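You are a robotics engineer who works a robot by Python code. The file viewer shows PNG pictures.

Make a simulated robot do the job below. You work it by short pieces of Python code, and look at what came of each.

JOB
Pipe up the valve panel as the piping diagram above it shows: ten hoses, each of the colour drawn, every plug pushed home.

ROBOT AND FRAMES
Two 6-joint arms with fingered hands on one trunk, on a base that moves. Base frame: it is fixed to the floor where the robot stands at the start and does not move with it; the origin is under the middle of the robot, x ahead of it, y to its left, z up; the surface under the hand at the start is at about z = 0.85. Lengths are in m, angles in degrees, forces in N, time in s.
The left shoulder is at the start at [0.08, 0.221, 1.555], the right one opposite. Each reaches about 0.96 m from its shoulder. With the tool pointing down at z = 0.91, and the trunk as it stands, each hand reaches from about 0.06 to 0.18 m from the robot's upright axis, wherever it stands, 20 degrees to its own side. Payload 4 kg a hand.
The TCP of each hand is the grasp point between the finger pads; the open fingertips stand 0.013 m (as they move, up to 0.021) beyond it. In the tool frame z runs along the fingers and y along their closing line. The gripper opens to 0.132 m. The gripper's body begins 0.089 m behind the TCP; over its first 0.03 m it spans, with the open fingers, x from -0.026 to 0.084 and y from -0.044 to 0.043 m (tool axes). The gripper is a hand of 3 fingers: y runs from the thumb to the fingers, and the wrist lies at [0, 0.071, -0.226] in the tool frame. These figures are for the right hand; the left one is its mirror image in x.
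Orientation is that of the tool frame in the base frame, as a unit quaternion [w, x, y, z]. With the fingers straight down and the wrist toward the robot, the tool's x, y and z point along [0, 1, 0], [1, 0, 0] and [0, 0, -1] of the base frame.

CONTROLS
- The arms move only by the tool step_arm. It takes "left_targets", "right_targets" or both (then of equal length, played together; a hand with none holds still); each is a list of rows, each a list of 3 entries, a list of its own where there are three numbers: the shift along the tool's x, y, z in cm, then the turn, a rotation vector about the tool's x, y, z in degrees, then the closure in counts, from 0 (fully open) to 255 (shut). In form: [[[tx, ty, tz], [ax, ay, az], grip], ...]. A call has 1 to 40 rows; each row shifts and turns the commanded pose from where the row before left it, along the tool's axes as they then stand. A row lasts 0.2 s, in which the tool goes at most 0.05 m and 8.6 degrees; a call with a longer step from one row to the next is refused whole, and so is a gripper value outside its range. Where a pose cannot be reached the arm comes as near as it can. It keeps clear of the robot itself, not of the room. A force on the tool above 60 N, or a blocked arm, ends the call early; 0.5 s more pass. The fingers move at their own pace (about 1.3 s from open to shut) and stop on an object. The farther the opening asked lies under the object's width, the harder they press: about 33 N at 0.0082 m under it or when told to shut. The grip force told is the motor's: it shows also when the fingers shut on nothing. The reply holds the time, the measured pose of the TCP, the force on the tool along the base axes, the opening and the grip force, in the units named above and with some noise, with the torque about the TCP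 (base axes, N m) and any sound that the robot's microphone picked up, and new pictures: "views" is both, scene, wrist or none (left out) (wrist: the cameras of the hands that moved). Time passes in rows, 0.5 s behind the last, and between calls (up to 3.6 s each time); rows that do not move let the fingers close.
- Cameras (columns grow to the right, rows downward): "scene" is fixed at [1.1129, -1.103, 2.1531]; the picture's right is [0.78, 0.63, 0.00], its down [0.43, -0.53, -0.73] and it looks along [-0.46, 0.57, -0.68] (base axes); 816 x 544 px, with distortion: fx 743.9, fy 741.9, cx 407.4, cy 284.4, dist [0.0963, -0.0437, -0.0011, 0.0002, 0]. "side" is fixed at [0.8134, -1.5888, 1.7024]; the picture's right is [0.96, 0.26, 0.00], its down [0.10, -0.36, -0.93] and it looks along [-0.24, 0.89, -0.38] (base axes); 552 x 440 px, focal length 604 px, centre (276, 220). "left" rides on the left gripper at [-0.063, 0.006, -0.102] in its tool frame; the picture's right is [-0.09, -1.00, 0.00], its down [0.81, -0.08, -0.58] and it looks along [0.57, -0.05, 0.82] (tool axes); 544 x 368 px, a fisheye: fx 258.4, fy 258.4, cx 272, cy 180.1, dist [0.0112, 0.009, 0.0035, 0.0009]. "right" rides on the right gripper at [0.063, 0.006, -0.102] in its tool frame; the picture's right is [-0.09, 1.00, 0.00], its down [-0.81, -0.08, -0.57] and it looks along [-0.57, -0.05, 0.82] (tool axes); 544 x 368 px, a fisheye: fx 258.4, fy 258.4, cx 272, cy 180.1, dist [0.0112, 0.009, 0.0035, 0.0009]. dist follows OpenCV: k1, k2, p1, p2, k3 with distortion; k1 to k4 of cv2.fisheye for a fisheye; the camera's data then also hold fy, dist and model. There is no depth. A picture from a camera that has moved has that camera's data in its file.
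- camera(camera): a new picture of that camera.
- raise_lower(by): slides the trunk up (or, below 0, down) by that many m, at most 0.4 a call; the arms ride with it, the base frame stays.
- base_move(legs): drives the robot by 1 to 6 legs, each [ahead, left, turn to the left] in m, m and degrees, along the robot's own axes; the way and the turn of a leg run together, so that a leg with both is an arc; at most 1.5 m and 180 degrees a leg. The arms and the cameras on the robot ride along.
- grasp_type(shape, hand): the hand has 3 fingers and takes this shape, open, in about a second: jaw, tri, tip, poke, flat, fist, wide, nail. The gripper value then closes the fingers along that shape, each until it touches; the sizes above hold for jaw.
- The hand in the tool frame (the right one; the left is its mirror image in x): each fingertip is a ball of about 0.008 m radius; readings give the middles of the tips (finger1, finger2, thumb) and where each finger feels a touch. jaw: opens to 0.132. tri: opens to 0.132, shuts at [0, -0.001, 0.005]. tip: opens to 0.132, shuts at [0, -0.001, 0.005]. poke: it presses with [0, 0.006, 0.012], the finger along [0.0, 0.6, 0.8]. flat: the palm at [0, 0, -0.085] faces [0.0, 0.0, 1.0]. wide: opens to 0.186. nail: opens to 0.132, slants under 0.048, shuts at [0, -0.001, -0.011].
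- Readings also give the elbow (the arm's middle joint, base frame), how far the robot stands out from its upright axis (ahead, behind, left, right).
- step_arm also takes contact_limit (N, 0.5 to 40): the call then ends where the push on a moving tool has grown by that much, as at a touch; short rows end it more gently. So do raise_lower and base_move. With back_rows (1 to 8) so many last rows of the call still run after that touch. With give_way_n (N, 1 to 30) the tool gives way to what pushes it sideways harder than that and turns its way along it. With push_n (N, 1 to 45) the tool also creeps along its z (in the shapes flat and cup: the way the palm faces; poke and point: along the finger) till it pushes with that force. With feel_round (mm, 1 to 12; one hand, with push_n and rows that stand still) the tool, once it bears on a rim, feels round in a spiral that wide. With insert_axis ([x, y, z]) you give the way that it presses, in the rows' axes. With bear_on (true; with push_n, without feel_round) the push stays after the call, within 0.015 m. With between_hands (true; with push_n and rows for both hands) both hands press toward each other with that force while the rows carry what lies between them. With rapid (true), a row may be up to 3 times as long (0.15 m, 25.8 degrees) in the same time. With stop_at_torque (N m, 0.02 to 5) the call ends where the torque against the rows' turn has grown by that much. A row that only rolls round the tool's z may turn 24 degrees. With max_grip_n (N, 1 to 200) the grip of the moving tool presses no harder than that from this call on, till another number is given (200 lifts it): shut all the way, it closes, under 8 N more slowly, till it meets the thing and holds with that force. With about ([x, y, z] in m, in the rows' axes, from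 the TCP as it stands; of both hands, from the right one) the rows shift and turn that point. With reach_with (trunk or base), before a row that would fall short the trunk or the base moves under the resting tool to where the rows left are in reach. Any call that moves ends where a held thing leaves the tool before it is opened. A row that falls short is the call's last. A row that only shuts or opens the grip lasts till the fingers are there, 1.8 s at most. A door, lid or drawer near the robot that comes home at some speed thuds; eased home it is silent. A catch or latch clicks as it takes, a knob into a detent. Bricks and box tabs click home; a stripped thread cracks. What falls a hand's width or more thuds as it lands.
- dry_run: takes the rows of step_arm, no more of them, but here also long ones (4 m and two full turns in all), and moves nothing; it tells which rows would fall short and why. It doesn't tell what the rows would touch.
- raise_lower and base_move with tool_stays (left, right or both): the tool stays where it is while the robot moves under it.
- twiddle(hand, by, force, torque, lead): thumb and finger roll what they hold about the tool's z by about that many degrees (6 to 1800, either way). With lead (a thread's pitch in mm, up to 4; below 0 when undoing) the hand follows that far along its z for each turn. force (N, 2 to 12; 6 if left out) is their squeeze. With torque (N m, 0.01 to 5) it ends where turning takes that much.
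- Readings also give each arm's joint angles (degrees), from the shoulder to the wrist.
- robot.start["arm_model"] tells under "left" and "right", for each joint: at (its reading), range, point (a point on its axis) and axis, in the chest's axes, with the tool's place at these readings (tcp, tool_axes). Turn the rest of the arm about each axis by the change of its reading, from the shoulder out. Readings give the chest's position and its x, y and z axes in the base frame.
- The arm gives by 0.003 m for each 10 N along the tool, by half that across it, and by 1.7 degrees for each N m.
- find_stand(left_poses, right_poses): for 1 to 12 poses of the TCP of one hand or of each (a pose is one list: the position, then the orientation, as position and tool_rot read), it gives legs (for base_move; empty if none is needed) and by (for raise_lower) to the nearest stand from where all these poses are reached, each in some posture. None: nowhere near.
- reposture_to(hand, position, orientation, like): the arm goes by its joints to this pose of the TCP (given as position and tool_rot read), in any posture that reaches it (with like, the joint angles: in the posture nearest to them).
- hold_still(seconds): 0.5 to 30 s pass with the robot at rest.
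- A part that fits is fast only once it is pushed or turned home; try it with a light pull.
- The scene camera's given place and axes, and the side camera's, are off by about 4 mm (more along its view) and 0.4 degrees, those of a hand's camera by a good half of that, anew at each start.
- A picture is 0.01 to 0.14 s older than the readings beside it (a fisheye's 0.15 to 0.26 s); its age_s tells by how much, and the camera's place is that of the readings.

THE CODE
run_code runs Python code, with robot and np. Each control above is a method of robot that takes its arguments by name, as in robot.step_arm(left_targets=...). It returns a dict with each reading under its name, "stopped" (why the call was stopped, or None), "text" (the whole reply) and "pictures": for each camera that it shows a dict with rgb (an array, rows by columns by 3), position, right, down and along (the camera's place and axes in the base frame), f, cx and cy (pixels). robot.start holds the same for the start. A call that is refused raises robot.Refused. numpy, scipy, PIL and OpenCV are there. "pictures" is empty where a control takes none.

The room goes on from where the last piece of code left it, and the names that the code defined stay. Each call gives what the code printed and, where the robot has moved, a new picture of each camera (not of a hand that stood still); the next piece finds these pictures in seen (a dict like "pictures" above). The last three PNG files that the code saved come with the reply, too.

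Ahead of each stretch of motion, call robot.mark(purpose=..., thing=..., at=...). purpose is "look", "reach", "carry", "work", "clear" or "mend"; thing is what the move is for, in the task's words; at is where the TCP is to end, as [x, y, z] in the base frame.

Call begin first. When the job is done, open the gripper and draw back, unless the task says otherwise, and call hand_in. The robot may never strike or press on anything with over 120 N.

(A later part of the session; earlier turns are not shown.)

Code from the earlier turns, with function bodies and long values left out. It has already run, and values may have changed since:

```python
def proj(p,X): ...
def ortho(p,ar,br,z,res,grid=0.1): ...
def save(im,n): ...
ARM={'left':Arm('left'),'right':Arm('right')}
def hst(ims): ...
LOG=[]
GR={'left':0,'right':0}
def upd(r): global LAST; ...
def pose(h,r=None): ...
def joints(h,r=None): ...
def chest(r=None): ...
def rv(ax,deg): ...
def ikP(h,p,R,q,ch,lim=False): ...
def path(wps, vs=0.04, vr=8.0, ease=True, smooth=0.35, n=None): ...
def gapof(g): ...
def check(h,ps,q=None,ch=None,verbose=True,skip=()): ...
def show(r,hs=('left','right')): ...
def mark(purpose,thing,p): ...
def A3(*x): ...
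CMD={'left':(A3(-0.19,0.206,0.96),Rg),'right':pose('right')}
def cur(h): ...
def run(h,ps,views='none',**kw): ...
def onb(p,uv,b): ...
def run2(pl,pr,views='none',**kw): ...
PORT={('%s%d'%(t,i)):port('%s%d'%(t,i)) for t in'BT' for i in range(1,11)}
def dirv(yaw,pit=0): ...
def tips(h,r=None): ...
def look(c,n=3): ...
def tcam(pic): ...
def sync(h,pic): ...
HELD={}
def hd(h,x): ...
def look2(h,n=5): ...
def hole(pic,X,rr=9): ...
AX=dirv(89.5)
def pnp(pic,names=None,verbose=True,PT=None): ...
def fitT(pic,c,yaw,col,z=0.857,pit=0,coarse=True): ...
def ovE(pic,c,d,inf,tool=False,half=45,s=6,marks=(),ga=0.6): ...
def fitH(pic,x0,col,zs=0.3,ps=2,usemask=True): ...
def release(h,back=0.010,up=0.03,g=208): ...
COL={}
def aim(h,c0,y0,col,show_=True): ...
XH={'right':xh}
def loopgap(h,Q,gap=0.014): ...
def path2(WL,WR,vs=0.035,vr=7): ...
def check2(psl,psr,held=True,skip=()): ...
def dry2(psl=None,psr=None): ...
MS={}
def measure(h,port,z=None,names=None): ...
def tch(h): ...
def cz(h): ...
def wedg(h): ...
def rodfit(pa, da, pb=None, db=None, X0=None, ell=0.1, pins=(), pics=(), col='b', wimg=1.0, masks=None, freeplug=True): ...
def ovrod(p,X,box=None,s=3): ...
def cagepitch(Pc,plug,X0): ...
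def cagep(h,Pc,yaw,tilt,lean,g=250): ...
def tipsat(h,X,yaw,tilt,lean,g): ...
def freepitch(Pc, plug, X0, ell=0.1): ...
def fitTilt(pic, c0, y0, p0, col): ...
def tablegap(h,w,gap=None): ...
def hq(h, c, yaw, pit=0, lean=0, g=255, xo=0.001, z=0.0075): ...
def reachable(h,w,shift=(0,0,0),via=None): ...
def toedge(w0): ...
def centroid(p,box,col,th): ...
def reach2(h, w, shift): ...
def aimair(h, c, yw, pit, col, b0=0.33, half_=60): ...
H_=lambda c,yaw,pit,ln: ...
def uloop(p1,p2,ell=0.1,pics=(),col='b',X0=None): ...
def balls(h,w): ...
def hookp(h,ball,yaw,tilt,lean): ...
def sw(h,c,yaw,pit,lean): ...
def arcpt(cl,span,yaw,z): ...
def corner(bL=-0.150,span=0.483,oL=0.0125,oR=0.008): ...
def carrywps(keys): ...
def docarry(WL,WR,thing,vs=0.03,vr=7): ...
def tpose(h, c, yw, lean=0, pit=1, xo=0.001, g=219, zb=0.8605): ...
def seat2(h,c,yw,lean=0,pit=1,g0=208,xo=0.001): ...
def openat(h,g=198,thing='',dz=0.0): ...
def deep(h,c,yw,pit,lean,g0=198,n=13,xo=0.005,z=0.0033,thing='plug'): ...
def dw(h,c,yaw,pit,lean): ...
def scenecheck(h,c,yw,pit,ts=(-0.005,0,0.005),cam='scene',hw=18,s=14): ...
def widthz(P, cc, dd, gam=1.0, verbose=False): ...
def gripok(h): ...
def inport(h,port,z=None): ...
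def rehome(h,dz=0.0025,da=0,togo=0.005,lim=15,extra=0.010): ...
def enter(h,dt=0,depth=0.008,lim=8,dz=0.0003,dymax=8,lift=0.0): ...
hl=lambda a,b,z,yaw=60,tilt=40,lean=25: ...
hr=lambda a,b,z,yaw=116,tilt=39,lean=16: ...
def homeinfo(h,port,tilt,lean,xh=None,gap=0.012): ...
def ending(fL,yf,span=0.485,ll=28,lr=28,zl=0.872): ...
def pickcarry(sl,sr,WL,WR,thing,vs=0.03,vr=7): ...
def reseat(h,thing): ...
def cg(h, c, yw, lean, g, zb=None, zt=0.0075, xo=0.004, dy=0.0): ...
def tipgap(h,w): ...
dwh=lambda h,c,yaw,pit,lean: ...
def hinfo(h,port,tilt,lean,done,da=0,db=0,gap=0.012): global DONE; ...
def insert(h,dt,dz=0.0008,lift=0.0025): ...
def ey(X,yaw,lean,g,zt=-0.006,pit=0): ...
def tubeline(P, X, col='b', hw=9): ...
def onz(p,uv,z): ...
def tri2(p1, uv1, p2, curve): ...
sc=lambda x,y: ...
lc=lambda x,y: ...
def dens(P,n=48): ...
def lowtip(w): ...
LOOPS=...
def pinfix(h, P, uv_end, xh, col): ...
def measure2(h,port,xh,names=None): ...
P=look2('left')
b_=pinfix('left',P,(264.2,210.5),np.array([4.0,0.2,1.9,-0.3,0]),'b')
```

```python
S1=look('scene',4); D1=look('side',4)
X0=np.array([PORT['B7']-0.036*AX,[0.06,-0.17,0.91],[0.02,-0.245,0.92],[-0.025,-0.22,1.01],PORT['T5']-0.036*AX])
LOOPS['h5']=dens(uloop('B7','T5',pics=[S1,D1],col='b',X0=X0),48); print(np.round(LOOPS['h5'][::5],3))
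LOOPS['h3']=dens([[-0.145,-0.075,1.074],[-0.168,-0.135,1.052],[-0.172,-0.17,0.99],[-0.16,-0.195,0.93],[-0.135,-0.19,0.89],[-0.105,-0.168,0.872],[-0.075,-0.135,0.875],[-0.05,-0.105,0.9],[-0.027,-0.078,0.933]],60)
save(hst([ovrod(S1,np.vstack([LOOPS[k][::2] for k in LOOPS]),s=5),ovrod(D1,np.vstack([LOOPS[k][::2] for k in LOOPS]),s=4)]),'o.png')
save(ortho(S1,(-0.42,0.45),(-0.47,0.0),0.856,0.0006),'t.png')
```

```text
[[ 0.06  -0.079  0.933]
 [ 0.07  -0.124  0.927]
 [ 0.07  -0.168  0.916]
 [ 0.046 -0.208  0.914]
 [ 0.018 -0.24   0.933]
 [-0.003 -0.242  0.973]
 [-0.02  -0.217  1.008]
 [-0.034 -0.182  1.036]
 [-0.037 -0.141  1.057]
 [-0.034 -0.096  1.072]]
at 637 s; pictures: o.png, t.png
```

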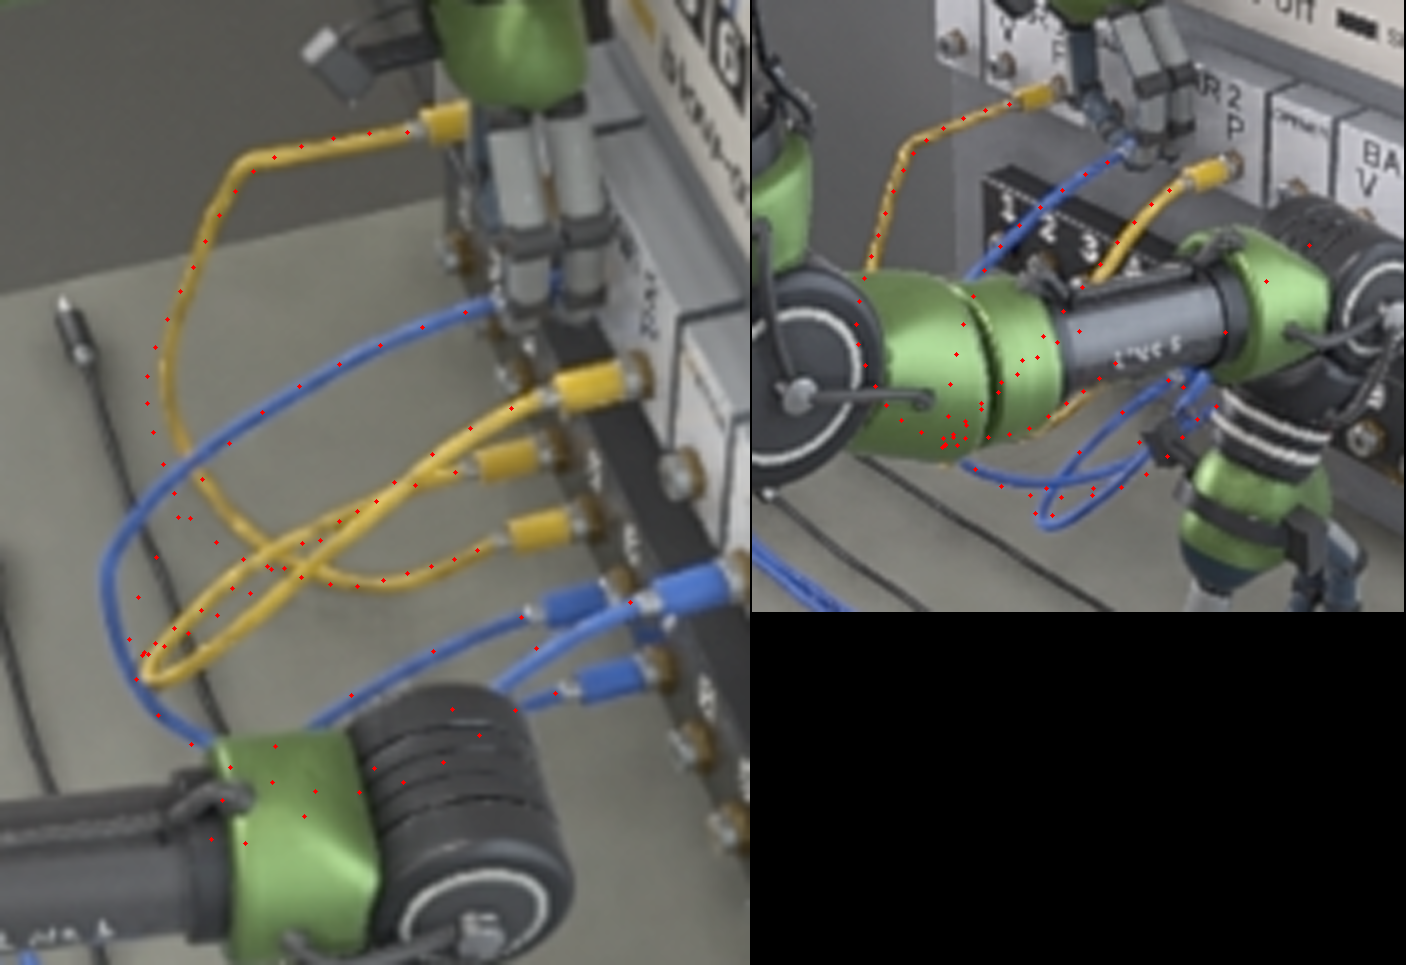

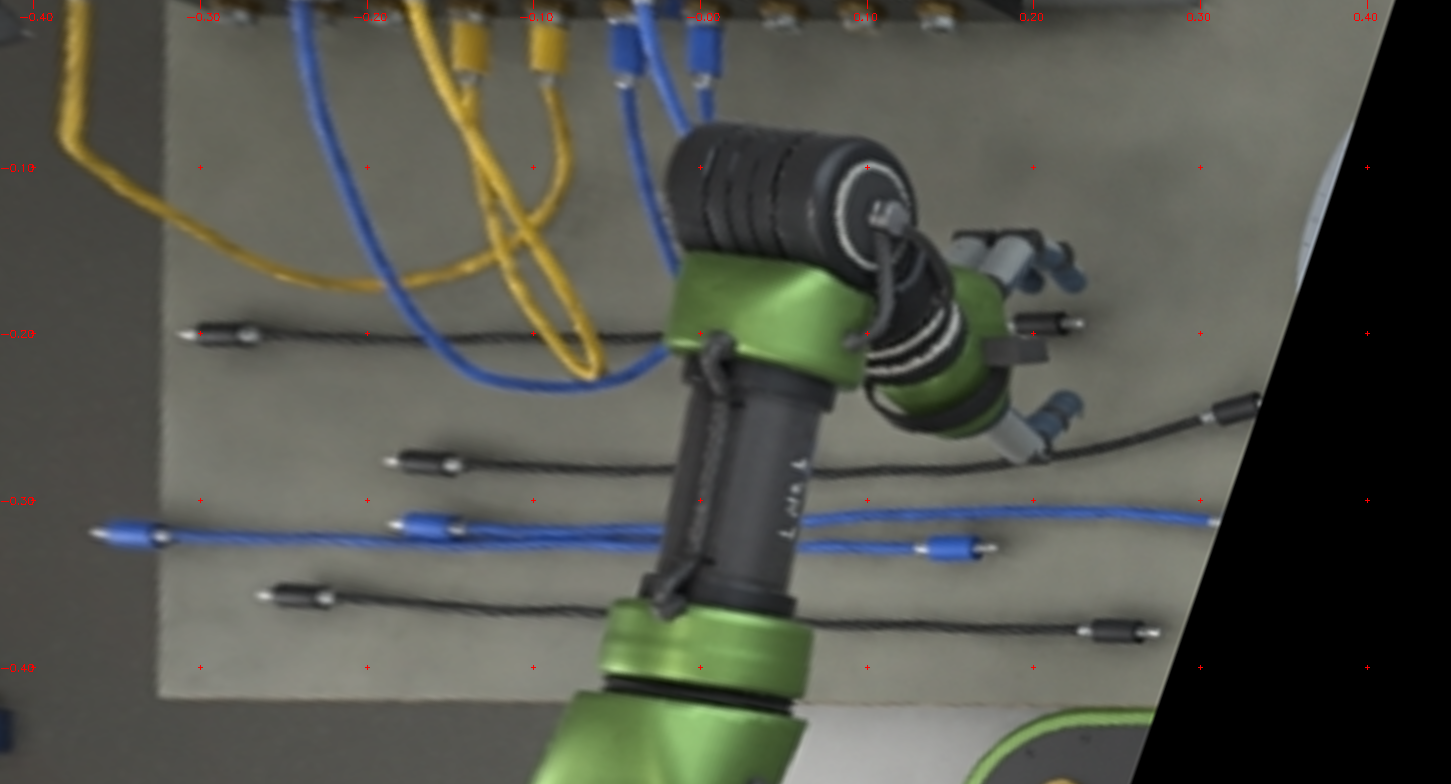

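```python
def nw(h,c,yaw,pit=0,lean=0,g=255,xo=0.001,zt=-0.011): return hq(h,A3(*c),yaw,pit,lean,g,xo,zt)
h='right'; ch=chest(); q0=joints(h); print(q0)
for c_,yw in [((0.204,-0.194,0.859),0),((0.204,-0.194,0.885),0),((0.19,-0.26,0.89),-8),((0.15,-0.35,0.89),-18),((0.09,-0.428,0.86),-28)]:
    s=''
    for ln in (0,4,8,16):
        for pit in (0,6):
            w=nw(h,c_,yw,pit,ln); q,e=ikP(h,w[0],w[1],q0,ch); s+=' | %d/%d m%.0f g%.0f'%(ln,pit,ARM[h].margin(q) if e<1e-3 else -99,loopgap(h,[q],0.03)[0]*1000)
    print(c_,s)
print(LOG[-1] if isinstance(LOG,list) and not isinstance(LOG[-1],dict) else type(LOG))
for i,r_ in enumerate(LOG):
    if isinstance(r_,dict):
        for hh in('left','right'):
            if r_.get(hh+'_shape')=='nail': p,R=pose(hh,r_); print(i,hh,r_['clock'],p,'z',np.round(R[:,2],2),r_[hh+'_finger_gap'],r_[hh+'_grasp_force'],np.round(np.array(r_[hh+'_fingertips'])*1000,1).tolist(),r_.get(hh+'_touch'))
```

```text
1, -23.0, -12.1]] None
10 left 29.4 [-0.2048  0.2536  0.8483] z [ 0. -0. -1.] 0.0274 0.1 [[-12.8, 22.1, -10.3], [12.5, 21.0, -11.7], [-0.1, -23.0, -12.1]] [None, None, [-0.0015, -0.0217, -0.0003]]
11 left 30.3 [-0.2013  0.253   0.8494] z [ 0.  0. -1.] 0.0256 0.0 [[-12.8, 22.1, -10.3], [12.5, 21.0, -11.7], [0.2, -22.1, -12.0]] [None, None, [-0.0001, -0.0211, -0.0013]]
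12 left 32.9 [-0.2002  0.2542  0.8463] z [ 0.01 -0.   -1.  ] 0.0115 8.1 [[-12.1, 12.4, -10.7], [11.6, 13.1, -10.8], [-0.3, -13.9, -12.7]] [[-0.0105, 0.0073, -0.0123], [0.0092, 0.0072, -0.0114], [-0.0007, -0.0084, -0.0101]]
13 left 34.3 [-0.2005  0.2506  0.8699] z [ 0. -0. -1.] 0.0115 8.5 [[-12.1, 12.4, -10.7], [11.6, 13.1, -10.8], [-0.3, -13.9, -12.7]] [[-0.0112, 0.0072, -0.0115], [0.0089, 0.0067, -0.0111], [-0.0004, -0.0074, -0.0121]]
14 left 37.3 [-0.1908  0.2409  0.9488] z [ 0. -0. -1.] 0.0115 8.1 [[-12.1, 12.4, -10.7], [11.6, 13.1, -10.8], [-0.3, -13.9, -12.7]] [[-0.0106, 0.0067, -0.0123], [0.0097, 0.0065, -0.0103], [-0.0004, -0.0071, -0.0128]]
15 left 45.3 [-0.1906  0.241   0.9489] z [ 0. -0. -1.] 0.0115 7.4 [[-12.1, 12.4, -10.7], [11.6, 13.1, -10.8], [-0.3, -13.9, -12.7]] [[-0.0111, 0.0072, -0.0119], [0.0091, 0.007, -0.0108], [0.0005, -0.0069, -0.013]]
16 left 48.8 [-0.1763  0.2442  1.1187] z [ 0.14  0.07 -0.99] 0.008 9.8 [[-12.1, 11.5, -10.8], [11.6, 7.2, -13.2], [0.3, -11.4, -13.9]] [[-0.0085, 0.0073, -0.0116], None, [-0.0034, -0.0054, -0.0128]]
17 left 54.6 [-0.1763  0.2444  1.1186] z [ 0.14  0.07 -0.99] 0.0019 12.1 [[-11.9, 12.7, -10.6], [12.1, 3.0, -13.1], [0.2, -10.2, -11.9]] [[-0.0088, 0.0072, -0.0098], None, [-0.0025, -0.0052, -0.0117]]
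18 left 59.5 [-0.3778  0.1977  1.1189] z [ 0.14  0.07 -0.99] 0.0018 12.3 [[-12.6, 10.5, -10.1], [12.1, 3.0, -13.1], [0.0, -11.2, -11.4]] [[-0.0097, 0.0067, -0.0093], None, [-0.0034, -0.0056, -0.0126]]
19 left 68.4 [-0.3862 -0.2455  1.1197] z [ 0.15 -0.03 -0.99] 0.0018 11.7 [[-12.6, 10.5, -10.1], [12.1, 3.0, -13.1], [0.0, -11.2, -11.4]] [[-0.01, 0.007, -0.0094], None, [-0.0033, -0.0052, -0.012]]
20 left 80.5 [-0.3669 -0.2449  1.385 ] z [ 0.58 -0.04 -0.81] 0.0018 12.3 [[-12.6, 10.5, -10.1], [12.1, 3.0, -13.1], [0.0, -11.2, -11.4]] [[-0.0103, 0.007, -0.0092], None, [-0.0028, -0.0049, -0.012]]
21 left 87.5 [-0.106  -0.2556  1.3853] z [ 0.58 -0.04 -0.81] 0.0037 5.1 [[-12.6, 10.5, -10.1], [12.0, 5.9, -12.7], [0.3, -12.4, -12.6]] [[-0.011, 0.006, -0.0111], None, [-0.0042, -0.0061, -0.0124]]
22 left 89.6 [-0.0974 -0.2546  1.3852] z [ 0.58 -0.04 -0.81] 0.0 8.1 [[-12.0, 4.6, -11.3], [12.1, 4.9, -11.4], [0.6, -4.9, -15.4]] None
23 left 95.3 [-0.2463 -0.1565  1.0618] z [-0.01  0.07 -1.  ] 0.0358 0.1 [[-11.6, 26.6, -10.4], [11.6, 25.8, -12.0], [0.0, -26.8, -11.8]] None
24 left 102.9 [-0.2101 -0.2508  1.0622] z [-0.08 -0.01 -1.  ] 0.0358 0.0 [[-11.6, 26.6, -10.4], [11.6, 25.8, -12.0], [0.0, -26.8, -11.8]] None
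25 left 106.0 [-0.4003 -0.3501  0.9957] z [ 0.03 -0.17 -0.99] 0.0358 0.0 [[-11.6, 26.6, -10.4], [11.6, 25.8, -12.0], [0.0, -26.8, -11.8]] None
26 left 107.2 [-0.4003 -0.35    0.9957] z [ 0.04 -0.17 -0.99] 0.0358 0.0 [[-11.6, 26.6, -10.4], [11.6, 25.8, -12.0], [0.0, -26.8, -11.8]] None
27 left 108.8 [-0.3996 -0.3494  0.993 ] z [ 0.04 -0.17 -0.99] 0.0358 0.1 [[-11.6, 26.6, -10.4], [11.6, 25.8, -12.0], [0.0, -26.8, -11.8]] None
28 left 111.3 [-0.3998 -0.3496  0.9942] z [ 0.03 -0.17 -0.99] 0.0358 0.2 [[-11.6, 26.6, -10.4], [11.6, 25.8, -12.0], [0.0, -26.8, -11.8]] None
29 left 113.6 [-0.3998 -0.3497  0.9943] z [ 0.03 -0.17 -0.99] 0.0358 0.1 [[-11.6, 26.6, -10.4], [11.6, 25.8, -12.0], [0.0, -26.8, -11.8]] None
30 left 116.8 [-0.4    -0.3495  0.9941] z [ 0.04 -0.17 -0.99] 0.0358 0.1 [[-11.6, 26.6, -10.4], [11.6, 25.8, -12.0], [0.0, -26.8, -11.8]] None
31 left 118.6 [-0.4    -0.3495  0.994 ] z [ 0.04 -0.17 -0.99] 0.0358 0.0 [[-11.6, 26.6, -10.4], [11.6, 25.8, -12.0], [0.0, -26.8, -11.8]] None
32 left 119.5 [-0.4    -0.3496  0.9942] z [ 0.03 -0.17 -0.99] 0.0358 0.1 [[-11.6, 26.6, -10.4], [11.6, 25.8, -12.0], [0.0, -26.8, -11.8]] None
33 left 121.6 [-0.4    -0.3495  0.9941] z [ 0.03 -0.17 -0.99] 0.0358 0.1 [[-11.6, 26.6, -10.4], [11.6, 25.8, -12.0], [0.0, -26.8, -11.8]] None
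34 left 123.1 [-0.4    -0.3496  0.9941] z [ 0.04 -0.17 -0.99] 0.0358 0.1 [[-11.6, 26.6, -10.4], [11.6, 25.8, -12.0], [0.0, -26.8, -11.8]] None
35 left 124.7 [-0.4    -0.3492  0.994 ] z [ 0.03 -0.17 -0.99] 0.0358 0.1 [[-11.6, 26.6, -10.4], [11.6, 25.8, -12.0], [0.0, -26.8, -11.8]] None
36 left 126.0 [-0.3999 -0.3497  0.9943] z [ 0.03 -0.17 -0.99] 0.0358 0.0 [[-11.6, 26.6, -10.4], [11.6, 25.8, -12.0], [0.0, -26.8, -11.8]] None
37 left 127.9 [-0.3999 -0.3497  0.9941] z [ 0.03 -0.17 -0.99] 0.0358 0.0 [[-11.6, 26.6, -10.4], [11.6, 25.8, -12.0], [0.0, -26.8, -11.8]] None
38 left 129.7 [-0.4    -0.3495  0.9941] z [ 0.04 -0.17 -0.99] 0.0358 0.1 [[-11.6, 26.6, -10.4], [11.6, 25.8, -12.0], [0.0, -26.8, -11.8]] None
39 left 136.9 [-0.3977 -0.3505  0.9939] z [ 0.03 -0.17 -0.99] 0.0358 0.1 [[-11.6, 26.6, -10.4], [11.6, 25.8, -12.0], [0.0, -26.8, -11.8]] None
40 left 138.9 [-0.3983 -0.3504  0.9936] z [ 0.03 -0.17 -0.99] 0.0358 0.0 [[-11.6, 26.6, -10.4], [11.6, 25.8, -12.0], [0.0, -26.8, -11.8]] None
41 left 142.4 [-0.3978 -0.3505  0.994 ] z [ 0.03 -0.17 -0.99] 0.0358 0.0 [[-11.6, 26.6, -10.4], [11.6, 25.8, -12.0], [0.0, -26.8, -11.8]] None
42 left 143.6 [-0.3991 -0.3504  1.0242] z [ 0.03 -0.17 -0.99] 0.0358 0.1 [[-11.6, 26.6, -10.4], [11.6, 25.8, -12.0], [0.0, -26.8, -11.8]] None
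43 left 146.6 [-0.3203 -0.1596  0.879 ] z [-0.05  0.07 -1.  ] 0.0301 0.1 [[-11.3, 23.7, -11.0], [11.7, 23.1, -10.7], [-0.3, -23.7, -11.5]] None
44 left 148.4 [-0.3191 -0.1582  0.85  ] z [-0.09  0.07 -0.99] 0.0292 0.1 [[-11.9, 22.5, -12.1], [11.3, 21.5, -11.4], [-0.3, -23.7, -11.5]] [None, None, [-0.0044, -0.023, -0.0007]]
45 left 151.4 [-0.3184 -0.1595  0.8492] z [-0.09  0.07 -0.99] 0.011 8.2 [[-11.5, 13.3, -11.3], [12.2, 12.5, -10.2], [0.1, -12.6, -12.5]] [[-0.0109, 0.0074, -0.0123], [0.0101, 0.0073, -0.008], [0.0004, -0.0067, -0.0117]]
46 left 152.7 [-0.3191 -0.1631  0.8731] z [-0.09  0.07 -0.99] 0.0109 8.1 [[-11.5, 13.3, -11.3], [12.2, 12.5, -10.2], [0.1, -12.6, -12.5]] [[-0.0112, 0.0064, -0.0116], [0.0107, 0.0075, -0.0097], [0.0002, -0.0075, -0.0112]]
47 left 156.6 [-0.1411 -0.0947  1.0636] z [ 0.34  0.1  -0.94] 0.0086 8.6 [[-12.2, 12.2, -11.1], [11.8, 11.9, -11.5], [0.1, -12.6, -12.5]] [[-0.0108, 0.0061, -0.0049], [0.0098, 0.0063, -0.0062], [0.0001, -0.006, -0.0101]]
48 left 158.1 [-0.1409 -0.0665  1.0685] z [ 0.34  0.08 -0.94] 0.0086 7.9 [[-12.2, 12.2, -11.1], [11.8, 11.9, -11.5], [0.1, -12.6, -12.5]] [[-0.0112, 0.0065, -0.0052], [0.0098, 0.0061, -0.0058], [0.0009, -0.0057, -0.0099]]
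49 left 160.1 [-0.1419 -0.06    1.0681] z [ 0.34  0.08 -0.94] 0.0083 8.1 [[-11.7, 10.4, -12.4], [11.8, 11.9, -11.5], [-0.6, -11.4, -12.7]] [[-0.0068, 0.0057, -0.0047], [0.009, 0.0057, -0.0056], [0.0006, -0.0066, -0.0089]]
50 left 162.5 [-0.1429 -0.0571  1.0701] z [ 0.34  0.02 -0.94] 0.0032 14.2 [[-12.3, 4.2, -14.1], [11.8, 10.8, -9.6], [0.1, -10.2, -13.5]] [None, [0.0088, 0.0069, -0.0038], [0.0046, -0.0069, -0.0024]]
51 left 166.5 [-0.1429 -0.0571  1.0704] z [ 0.34  0.02 -0.94] 0.0008 14.0 [[-11.4, 2.3, -13.5], [11.8, 10.8, -9.6], [-0.2, -10.6, -11.9]] [None, [0.0077, 0.0071, -0.0036], [0.0043, -0.0074, -0.0028]]
52 left 168.1 [-0.1429 -0.0571  1.0704] z [ 0.34  0.02 -0.94] 0.0008 13.8 [[-11.4, 2.3, -13.5], [11.8, 10.8, -9.6], [-0.2, -10.6, -11.9]] [None, [0.0078, 0.0071, -0.004], [0.0046, -0.0066, -0.0032]]
53 left 169.5 [-0.1429 -0.0571  1.0704] z [ 0.34  0.02 -0.94] 0.0008 14.1 [[-11.4, 2.3, -13.5], [11.8, 10.8, -9.6], [-0.2, -10.6, -11.9]] [None, [0.0083, 0.0069, -0.0035], [0.0038, -0.0073, -0.0038]]
54 left 170.6 [-0.1426 -0.0571  1.0704] z [ 0.34  0.02 -0.94] 0.0 13.8 [[-11.4, 2.3, -13.5], [11.8, 10.8, -9.6], [-0.4, -10.1, -10.5]] [None, [0.0078, 0.0067, -0.0042], [0.0031, -0.0072, -0.0034]]
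55 left 174.7 [-0.1675 -0.1052  1.1146] z [ 0.42  0.08 -0.9 ] 0.0438 0.0 [[-11.0, 30.2, -10.6], [11.0, 30.5, -10.5], [0.0, -30.7, -12.1]] None
at 637 s; pictures: none, as the robot has not moved
```

```python
h='right'; ch=chest(); q0=joints(h); print(q0,ARM[h].__dict__.keys())
for c_,yw in [((0.204,-0.194,0.859),0),((0.204,-0.194,0.885),0),((0.19,-0.26,0.89),-8),((0.15,-0.35,0.89),-18),((0.09,-0.428,0.86),-28)]:
    s=''
    for ln in (0,4,8,16):
        for pit in (0,6):
            w=nw(h,c_,yw,pit,ln); q,e=ikP(h,w[0],w[1],q0,ch); s+=' | %d/%d m%.0f g%.0f'%(ln,pit,ARM[h].margin(q) if e<1e-3 else -99,loopgap(h,[q],0.03)[0]*1000)
    print(c_,s)
for i in (8,9,10,11,12): print(LOG[i]['text'][:200].replace('\n',' '))
```

```text
[   7.5   -0.8   85.6    0.6 -112.1   -9.1] dict_keys(['h', 'q0', 'rng', 'p', 'ax', 't', 'R', 'K', 'K2'])
(0.204, -0.194, 0.859)  | 0/0 m7 g-6 | 0/6 m7 g-27 | 4/0 m8 g-3 | 4/6 m8 g-22 | 8/0 m11 g2 | 8/6 m11 g-15 | 16/0 m17 g-2 | 16/6 m17 g-2
(0.204, -0.194, 0.885)  | 0/0 m1 g-3 | 0/6 m1 g-11 | 4/0 m3 g-6 | 4/6 m3 g-3 | 8/0 m6 g-11 | 8/6 m6 g-9 | 16/0 m12 g-12 | 16/6 m12 g-14
(0.19, -0.26, 0.89)  | 0/0 m-2 g3 | 0/6 m-3 g-3 | 4/0 m0 g9 | 4/6 m-0 g2 | 8/0 m4 g13 | 8/6 m3 g7 | 16/0 m11 g23 | 16/6 m10 g18
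(0.15, -0.35, 0.89)  | 0/0 m1 g74 | 0/6 m-0 g70 | 4/0 m4 g77 | 4/6 m3 g73 | 8/0 m8 g78 | 8/6 m6 g75 | 16/0 m16 g81 | 16/6 m14 g78
(0.09, -0.428, 0.86)  | 0/0 m18 g115 | 0/6 m15 g103 | 4/0 m21 g127 | 4/6 m18 g116 | 8/0 m25 g135 | 8/6 m22 g129 | 16/0 m33 g145 | 16/6 m28 g141
clock: 25.7 left_position: [0.4935, 0.1306, 0.8885] left_tool_rot: [-0.001, 0.959, -0.285, 0.001] left_contact_force: [0.9, 0.0, -1.0] left_moment: [0.02, -0.03, 0.01] left_finger_gap: 0.0271 left_gra
clock: 27.1 left_position: [0.4933, 0.1321, 0.8603] left_tool_rot: [0.001, 0.961, -0.276, 0.002] left_contact_force: [0.1, 0.3, -0.8] left_moment: [-0.01, -0.02, 0.01] left_finger_gap: 0.0271 left_gra
clock: 29.4 left_position: [0.4942, 0.1321, 0.8483] left_tool_rot: [0.001, 0.961, -0.276, 0.002] left_contact_force: [-1.0, -0.2, 1.0] left_moment: [0.0, 0.0, 0.02] left_finger_gap: 0.0274 left_grasp_
clock: 30.3 left_position: [0.4968, 0.1297, 0.8494] left_tool_rot: [0.0, 0.961, -0.276, 0.002] left_contact_force: [-0.8, 0.8, 2.1] left_moment: [0.0, -0.06, -0.01] left_finger_gap: 0.0256 left_grasp_
clock: 32.9 left_position: [0.4984, 0.1301, 0.8463] left_tool_rot: [0.001, 0.961, -0.276, 0.003] left_contact_force: [0.6, 0.3, 3.7] left_mean force: [0.18, 0.23, 1.28] left_moment: [0.06, 0.02, -0.01
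at 637 s; pictures: none, as the robot has not moved
```

```python
cL=A3(-0.286,-0.200,0.857); cR=A3(0.204,-0.194,0.857)
op,rt=release('left')
p1,R1,_=rt[-1]
wl=rt+[ey((-0.06,-0.15,1.135),95,32,200,pit=10),ey((-0.16,-0.27,1.10),125,32,195,pit=8),ey((-0.265,-0.255,0.98),165,22,190),hq('left',cL+A3(0,0,0.03),180,0,8,195)]
psl=path(wl,vs=0.036,vr=7.5)
o=check('left',psl[2:],q=None); print(loopgap('left',o['Q'][2:],0.03))
wr=nw('right',cR+A3(0.0,0,0.018),0,-5,4,200); psr=path([cur('right')[:2]+(0,),wr],n=8,ease=True)
o2=check('right',psr); print(loopgap('right',o2['Q'],0.03)); print(len(psl)); dry2(op+psl,psr)
```

```text
left n 17 ikerr 0.0000 margin 0.1@4 [ -14.   -7.  125.  -13. -115.  -60.] maxstep 20 clear 0.036 tip-T5@0 end [   7.    7.   74.   -5. -113.   -9.]
(0.037, 'cam', 'h3', 14, array([-0.172, -0.174,  0.983]))
right n 8 ikerr 0.0000 margin 2.3@0 [   7.    1.   83.    1. -113.   -8.] maxstep 4 clear 0.038 wrist-T8@7 end [   2.   11.   62.    4. -110.   -3.]
(0.0, 'cam', 'h8', 5, array([ 0.134, -0.197,  1.004]))
19
dry: every row is in reach
at 637 s; pictures: scene, side
```

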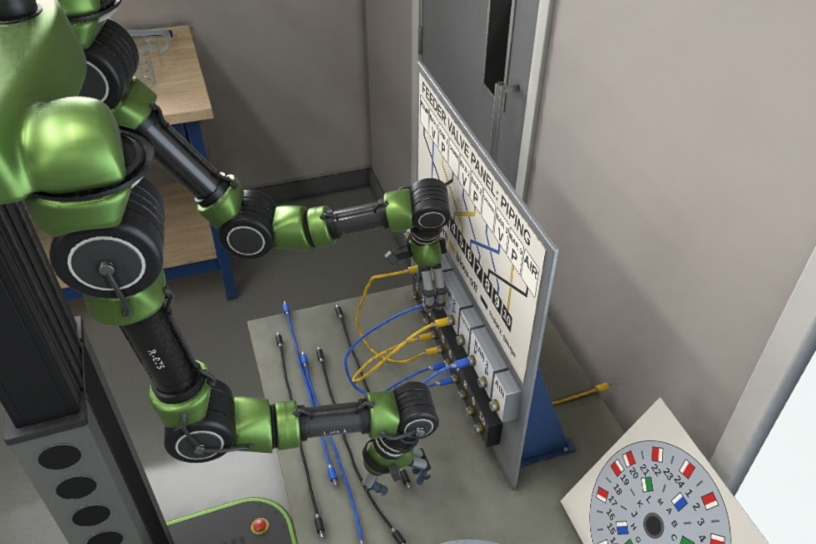

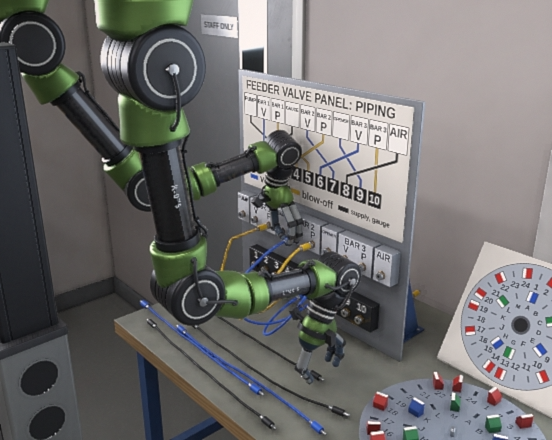

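```python
wl=[rt[0],(rt[1][0]+A3(0,-0.004,-0.004),rv(A3(1,0,0),4)@rt[1][1],208),ey((-0.06,-0.15,1.125),95,38,200,pit=18),ey((-0.16,-0.27,1.09),125,36,195,pit=12),ey((-0.265,-0.255,0.97),165,27,190),hq('left',cL+A3(0,0,0.022),180,0,12,195)]
psl=path(wl,vs=0.036,vr=7.5)
o=check('left',psl); print(np.round(o['m']),loopgap('left',o['Q'][2:],0.03))
for ln in (2,5,8): w=tpose('left',cL,180,ln); print(ln,ARM['left'].margin(ikP('left',w[0],w[1],o['Q'][-1],chest())[0]))
if o['margin']>2.5 and dry2(op+psl,psr):
    mark('clear','blue hose, let go of the plug in BAR 2 V',rt[-1][0]); r=run('left',op)
    mark('reach','black hose for AIR to 8, both plugs',wr[0])
    r=upd(robot.grasp_type(shape='nail',hand='right')); GR['right']=0; print(r['stopped'],r['right_shape'])
    r=run2(psl,[psr[0]]*0+path([CMD['right']+(0,),wr],n=len(psl)),views='wrist'); show(r)
```

```text
left n 19 ikerr 0.0000 margin 5.7@1 [ -18.   20.   91.  -17. -109.  -79.] maxstep 12 clear 0.004 tip-T5@0 end [   8.    4.   76.   -4. -108.   -9.]
[ 7.  6.  8. 12. 14. 13. 12. 11. 11. 11. 11. 10. 10. 10.  9.  7.  6.  6.  7.] (0.031, 'tip', 'h5', 0, array([-0.034, -0.096,  1.072]))
2 4.290843754230153
5 5.763051188160944
8 7.459107909219327
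dry: every row is in reach
None nail
left p [-0.2866 -0.2028  0.8882] F [-0.3306  0.1438  0.8   ] M [ 0.003   0.0138 -0.01  ] gap 0.0304 gf 0.0 q [   7.9    3.1   78.4   -4.1 -108.8   -9. ]
right p [ 0.2038 -0.1902  0.8651] F [ 0.4931 -0.396   0.5   ] M [-0.0054  0.0084 -0.01  ] gap 0.0272 gf 0.0 q [   1.9    9.9   65.1    3.4 -109.8   -3.1]
t 644.4 chest [-0.0059 -0.6445  1.5847] {'stopped': None, "left joints allow a turn about the tool's z of": [160.0, -180.0], "right joints allow a turn about the tool's z of": [180.0, -170.0]}
at 644 s; pictures: scene, right, left, side
```

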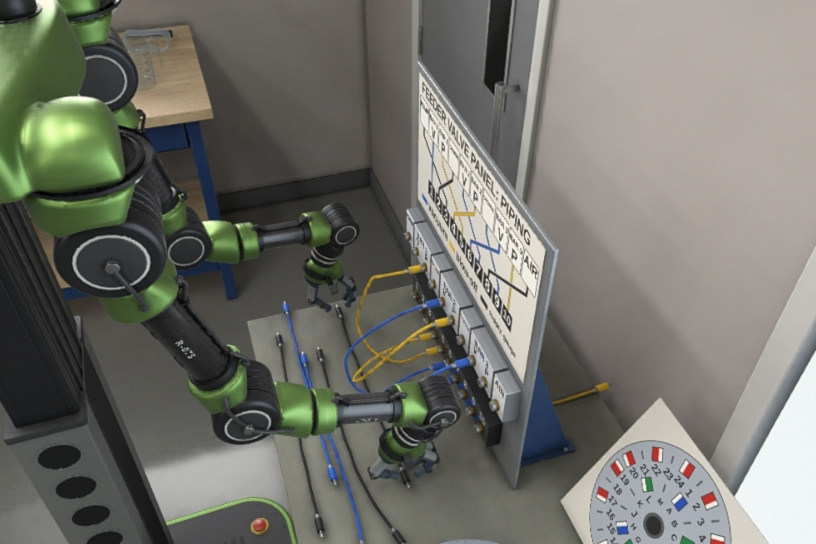

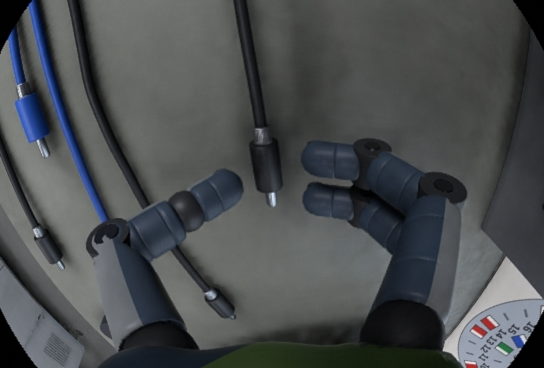

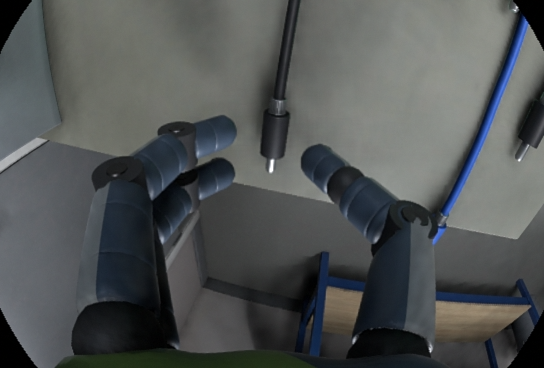

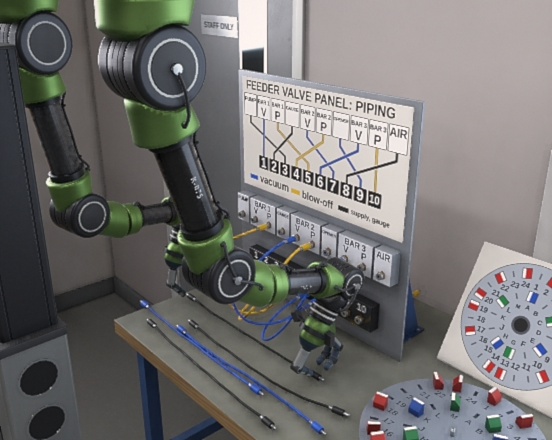

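```python
COL['left']=COL['right']='k'
cL,yL,i1=aim('left',cL,180,'k'); cR,yR,i2=aim('right',cR,0,'k'); save(hst([i1,i2]),'a.png'); print('span',np.linalg.norm(cL-cR))
P=look2('left',3); print('left edge',[np.round(onz(P,q,0.85),4) for q in [(60,141),(260,187),(300,196),(515,238)]])
print(tips('right'))
```

```text
left plug [-0.2864 -0.199   0.857 ] 179.2 bloom 0.55 rms 0.17 tool [-0.4 -2.9 31.5]
right plug [ 0.2013 -0.1948  0.857 ] 1.1 bloom 0.52 rms 0.27 tool [-1.9 -3.5  8. ]
span 0.48769453989138906
left edge [array([-0.3273,  0.0191,  0.85  ]), array([-0.3312, -0.192 ,  0.85  ]), array([-0.332 , -0.2202,  0.85  ]), array([-0.3332, -0.4132,  0.85  ])]
[[ 0.193  -0.1695  0.8789]
 [ 0.2167 -0.1692  0.8763]
 [ 0.2053 -0.2142  0.8746]]
at 644 s; pictures: a.png
```

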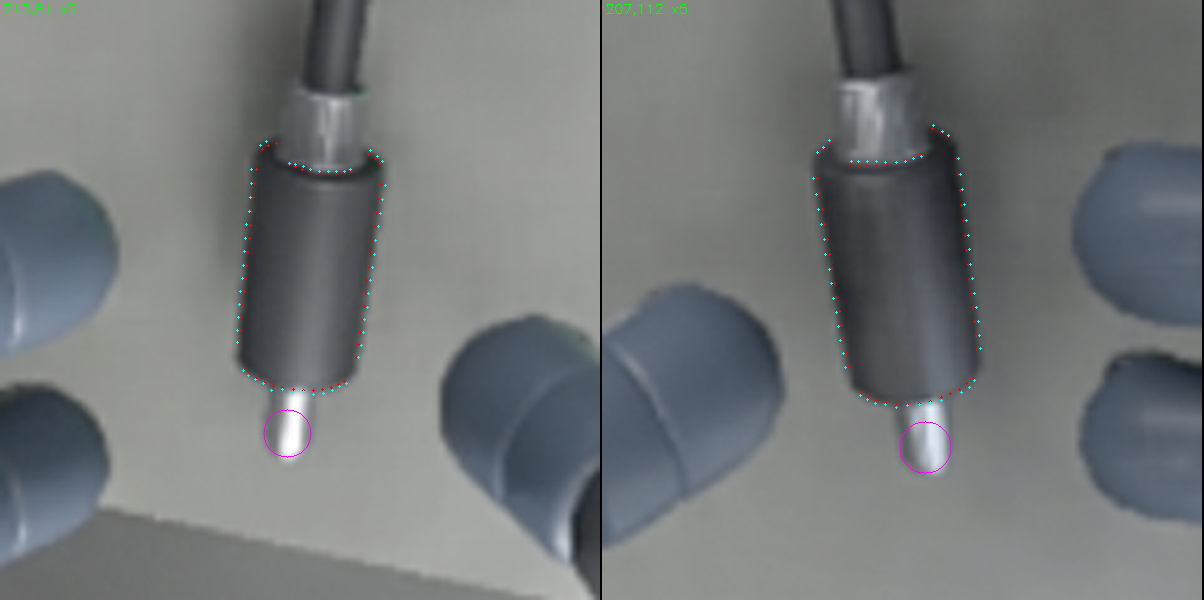

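```python
def tpose_n(h,c,yw,lean=0,pit=0,xo=0.001,g=205,zb=0.8605):
    R=hq(h,c,yw,pit,lean)[1]; sx=1 if h=='left' else -1; e=gapof(g)/2+0.0085
    p=np.array(c,float)-R@A3(sx*xo,-0.0005,-0.0115); B=p+np.array([[0.012,e,-0.011],[-0.012,e,-0.011],[0,-e,-0.012]])@R.T
    return (p+A3(0,0,zb-B[:,2].min()),R,g)
def seatn(h,c,yw,lean=2,pit=-2):
    p,R,g=tpose_n(h,c,yw,lean,pit); return path([cur(h),(p+A3(0,0,0.008),R,200)],vs=0.01,ease=False)+[(p+A3(0,0,0.003),R,204),(p,R,210)]
sl=seat2('left',cL,yL,lean=3); sr=seatn('right',cR,yR,2,-3)
n=max(len(sl),len(sr)); sl=[sl[0]]*(n-len(sl))+sl; sr=[sr[0]]*(n-len(sr))+sr
fL,fR,yf=corner(bL=-0.150,span=0.485,oL=0.0115,oR=0.0050); print(fL,fR,yf)
def mixwps(keys,shL='jaw',shR='nail'):
    WL=[];WR=[]
    for (a,b,z,yl,pl,ll),(ang_,sp,zr,yr,pr,lr) in keys:
        c=A3(a,b,z); WL.append((sw if shL=='jaw' else nw)('left',c,yl,pl,ll)); WR.append((sw if shR=='jaw' else nw)('right',arcpt(c,sp,ang_,zr),yr,pr,lr))
    return WL,WR
keys=[((cL[0]-0.001,cL[1],0.8605,179,1,5),(-1.2,0.486,0.874,-1,-1,8)),((-0.298,-0.191,0.865,172,3,10),(-9,0.485,0.890,-9,4,16)),((-0.320,-0.168,0.870,158,4,19),(-22,0.484,0.897,-22,7,22))]+ending(fL,yf,0.485,28,24)
WL,WR=mixwps(keys)
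pl,pr=path2([sl[-1]]+WL,[sr[-1]]+WR,vs=0.028,vr=7); ol,orr=check2(sl+pl,sr+pr,held=False); print(len(pl),dry2(sl+pl,sr+pr))
print([tipgap('left',w).min() for w in pl])
```

```text
[-0.342 -0.15   0.857] [ 0.0565 -0.4265  0.857 ] -34.75741503946584
left n 19 ikerr 0.0000 margin 2.9@1 [   6.   12.   64.   -6. -112.   -8.] maxstep 7 clear 0.049 wrist-T1@3 end [ 20.   8.  68.  -9. -84. -53.]
right n 19 ikerr 0.0000 margin 5.3@0 [   0.   13.   58.    2. -110.   -2.] maxstep 9 clear 0.023 wrist-T8@3 end [-54. -23.  95.  17. -72.  84.]
arms ((np.float64(0.155), 'elbow', 'wrist'), 16) loops (0.028, 'cam', 'h3', 3, array([-0.169, -0.184,  0.963])) (-0.009, 'cam', 'h8', 5, array([ 0.122, -0.22 ,  0.975]))
left row max 0.8 cm 4.6 deg; right row max 2.6 cm 5.1 deg; 
dry: every row is in reach
15 True
[np.float64(11.5), np.float64(13.1), np.float64(14.7), np.float64(15.9), np.float64(16.9), np.float64(17.9), np.float64(18.6), np.float64(19.2), np.float64(19.6), np.float64(19.8), np.float64(20.4), np.float64(21.7), np.float64(21.6), np.float64(19.9), np.float64(17.2)]
at 644 s; pictures: scene, side
```

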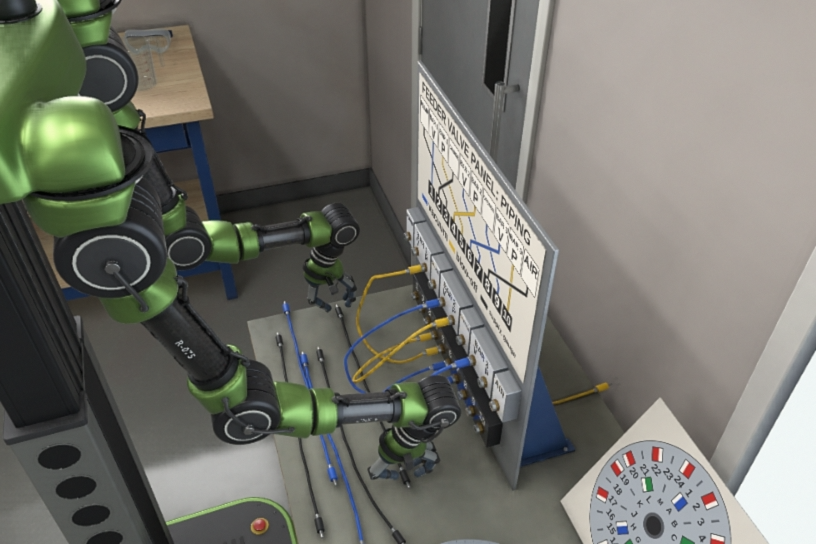

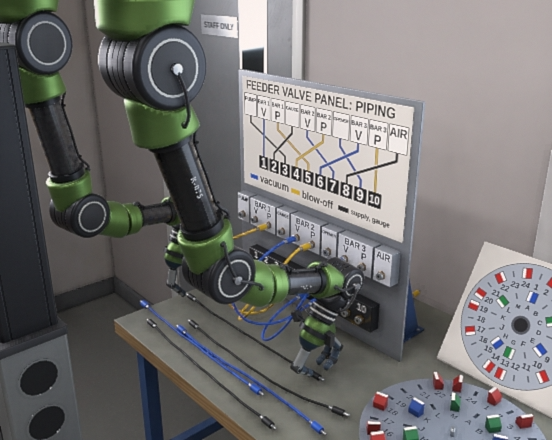

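```python
keys[0]=(keys[0][0],(-1.2,0.486,0.873,-1,-3,7)); keys[1]=(keys[1][0],(-9,0.485,0.888,-9,0,16)); WL,WR=mixwps(keys)
r=pickcarry(sl,sr,WL,WR,'black hose for AIR to 8',vs=0.028,vr=7)
```

```text
left gap 11.4 gf 7.6 tips [[12.9, 4.6], [13.0, 4.9], [-12.9, 3.4]] d [[1.0, -6.6, 0.3], [0.5, -6.0, 1.2], [-1.1, 4.1, 2.7]]  
right gap 11.8 gf 7.3 tips [[13.2, -11.1], [12.6, -11.5], [-13.1, -13.4]] d [[0.4, -6.8, 0.5], [0.2, -5.7, -1.4], [-0.6, 4.9, 3.2]]  
wedge 20.2 14.2 [0.8621 0.8623 0.8623] [0.8596 0.8588 0.8606]
left p [-0.3444 -0.1542  0.8647] F [0.7023 0.5716 3.5   ] M [-0.006  -0.0276  0.07  ] gap 0.0106 gf 7.8 q [ 19.6   7.2  68.5  -9.5 -83.2 -53.3]
right p [ 0.0587 -0.4202  0.8469] F [ 1.6288 -0.4969  5.9   ] M [0.0168 0.0108 0.01  ] gap 0.0117 gf 8.0 q [-54.2 -22.8  94.8  16.8 -71.6  84.3]
t 651.7 chest [-0.0067 -0.647   1.5852] {'stopped': None, 'left_touch': [[-0.0116, 0.0056, 0.0053], [0.0109, 0.0055, 0.0059], [0.0006, -0.0078, 0.0045]], 'right_touch': [[0.012, 0.0075, -0.0128], [-0.0116, 0.0072, -0.0112], [-0.0002, -0.007, -0.0126]], "left joints allow a turn about the tool's z of": [90.0, -240.0], "right joints allow a turn about the tool's z of": [60.0, -110.0]}
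left gap 10.6 gf 7.8 tips [[12.9, 4.6], [12.1, 4.7], [-13.4, 4.0]] d [[0.0, -7.3, 0.7], [-1.3, -6.6, 1.2], [1.3, 5.6, 0.5]]  
right gap 11.7 gf 8.0 tips [[12.7, -12.1], [12.6, -11.5], [-13.0, -13.3]] d [[0.3, -5.2, -0.7], [0.5, -5.4, 0.3], [-0.3, 6.0, 0.7]]  
6.49663642557782 2.2054689875158062
at 652 s; pictures: scene, right, left, side
```

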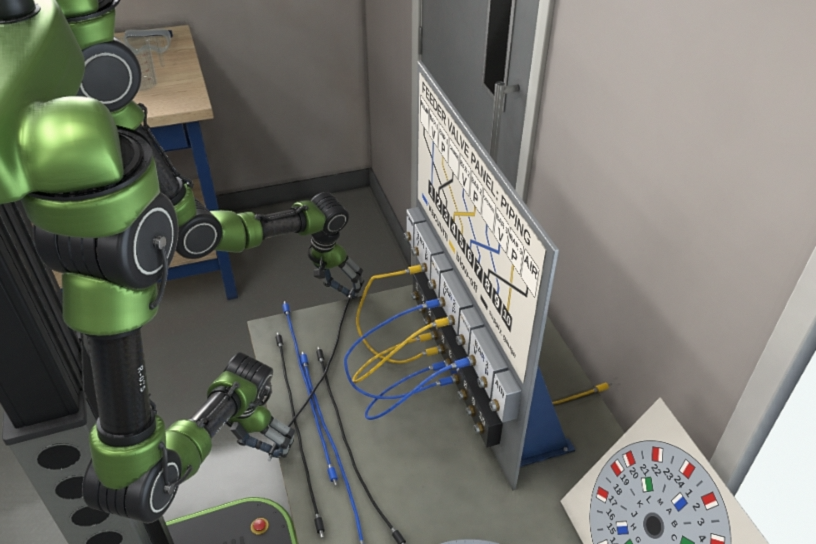

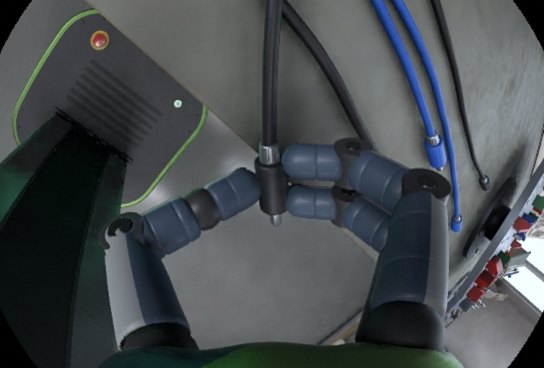

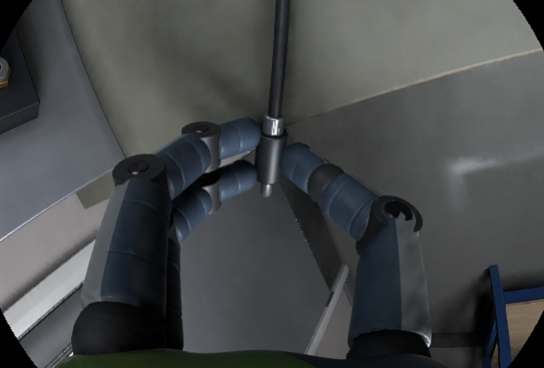

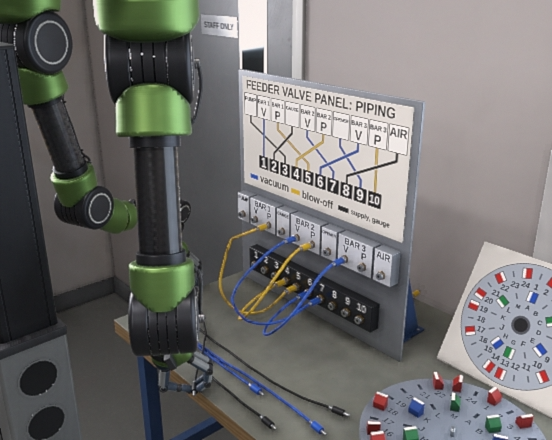

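```python
def inhand(h,col,x0,ps=4):
    P=look2(h,5); xh,inf=fitH(P,np.array(x0,float),col,ps=ps); cc,dd=hd(h,xh); pt,Rt=P['tcp']; c=pt+Rt@cc; d=Rt@dd
    print(h,'tool',np.round(xh,1),'bloom',inf['bloom'],'rms',inf['rms'],'plug',c,'yaw %.1f pitch %.1f'%(np.degrees(np.arctan2(d[1],d[0])),np.degrees(np.arcsin(d[2]))))
    return xh,c,inf,ovE(P,cc,dd,inf,True,half=50,s=6),P
xl,cl_,il,i1,PL=inhand('left','k',[1,-1,5.1,0,0]); xr,cr_,ir,i2,PR=inhand('right','k',[0,0,-12.2,0,0])
print('left edge',[np.round(onz(PL,q,0.85),4) for q in [(300,120),(400,90)]],'front edge',[np.round(onz(PR,q,0.85),4) for q in [(180,88),(240,148)]])
h='left'; r=run(h,openat(h,200,'black hose, left plug',dz=0.0008)); show(r,(h,))
P=look2(h,5); sync(h,P); c,yw,inf=fitT(P,cl_,145.5,'k',z=cl_[2],pit=0,coarse=False); print(c,yw,inf['bloom'],inf['rms'],'tool',np.round(P['tcp'][1].T@(c-P['tcp'][0])*1000,1))
save(hst([i1,i2,ovE(P,c,dirv(yw,0),inf,half=50,s=6)]),'a.png')
```

```text
left tool [-1.1 -0.4  5.1 -0.6  2.9] bloom 0.43 rms 0.24 plug [-0.3393 -0.1521  0.8591] yaw 144.4 pitch -3.5
right tool [  0.1  -0.1 -12.1  -0.9  -0.1] bloom -0.1 rms 0.29 plug [ 0.0554 -0.4262  0.8583] yaw -35.8 pitch -1.5
left edge [array([-0.3299, -0.1699,  0.85  ]), array([-0.3315, -0.2171,  0.85  ])] front edge [array([-0.0003, -0.4217,  0.85  ]), array([ 0.0358, -0.4242,  0.85  ])]
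left p [-0.344  -0.1546  0.8648] F [-0.241   0.5585  0.2   ] M [ 0.0198  0.0247 -0.01  ] gap 0.0283 gf 0.1 q [ 19.5   7.1  68.8  -9.6 -83.4 -53.2]
t 653.0 chest [-0.0068 -0.6457  1.5842] {'stopped': None, 'left_mean force': [-0.39, 0.44, -0.02], 'right_mean force': [1.21, -0.57, 5.98], 'right_touch': [[0.0129, 0.0073, -0.0119], [-0.0116, 0.0078, -0.0112], [-0.0008, -0.0071, -0.0136]], "left joints allow a turn about the tool's z of": [90.0, -240.0]}
[-0.3404 -0.1523  0.8591] 152.82049453166437 -0.09 0.35 tool [ 0.2 -1.1  4.9]
at 653 s; pictures: scene, left, side, a.png
```

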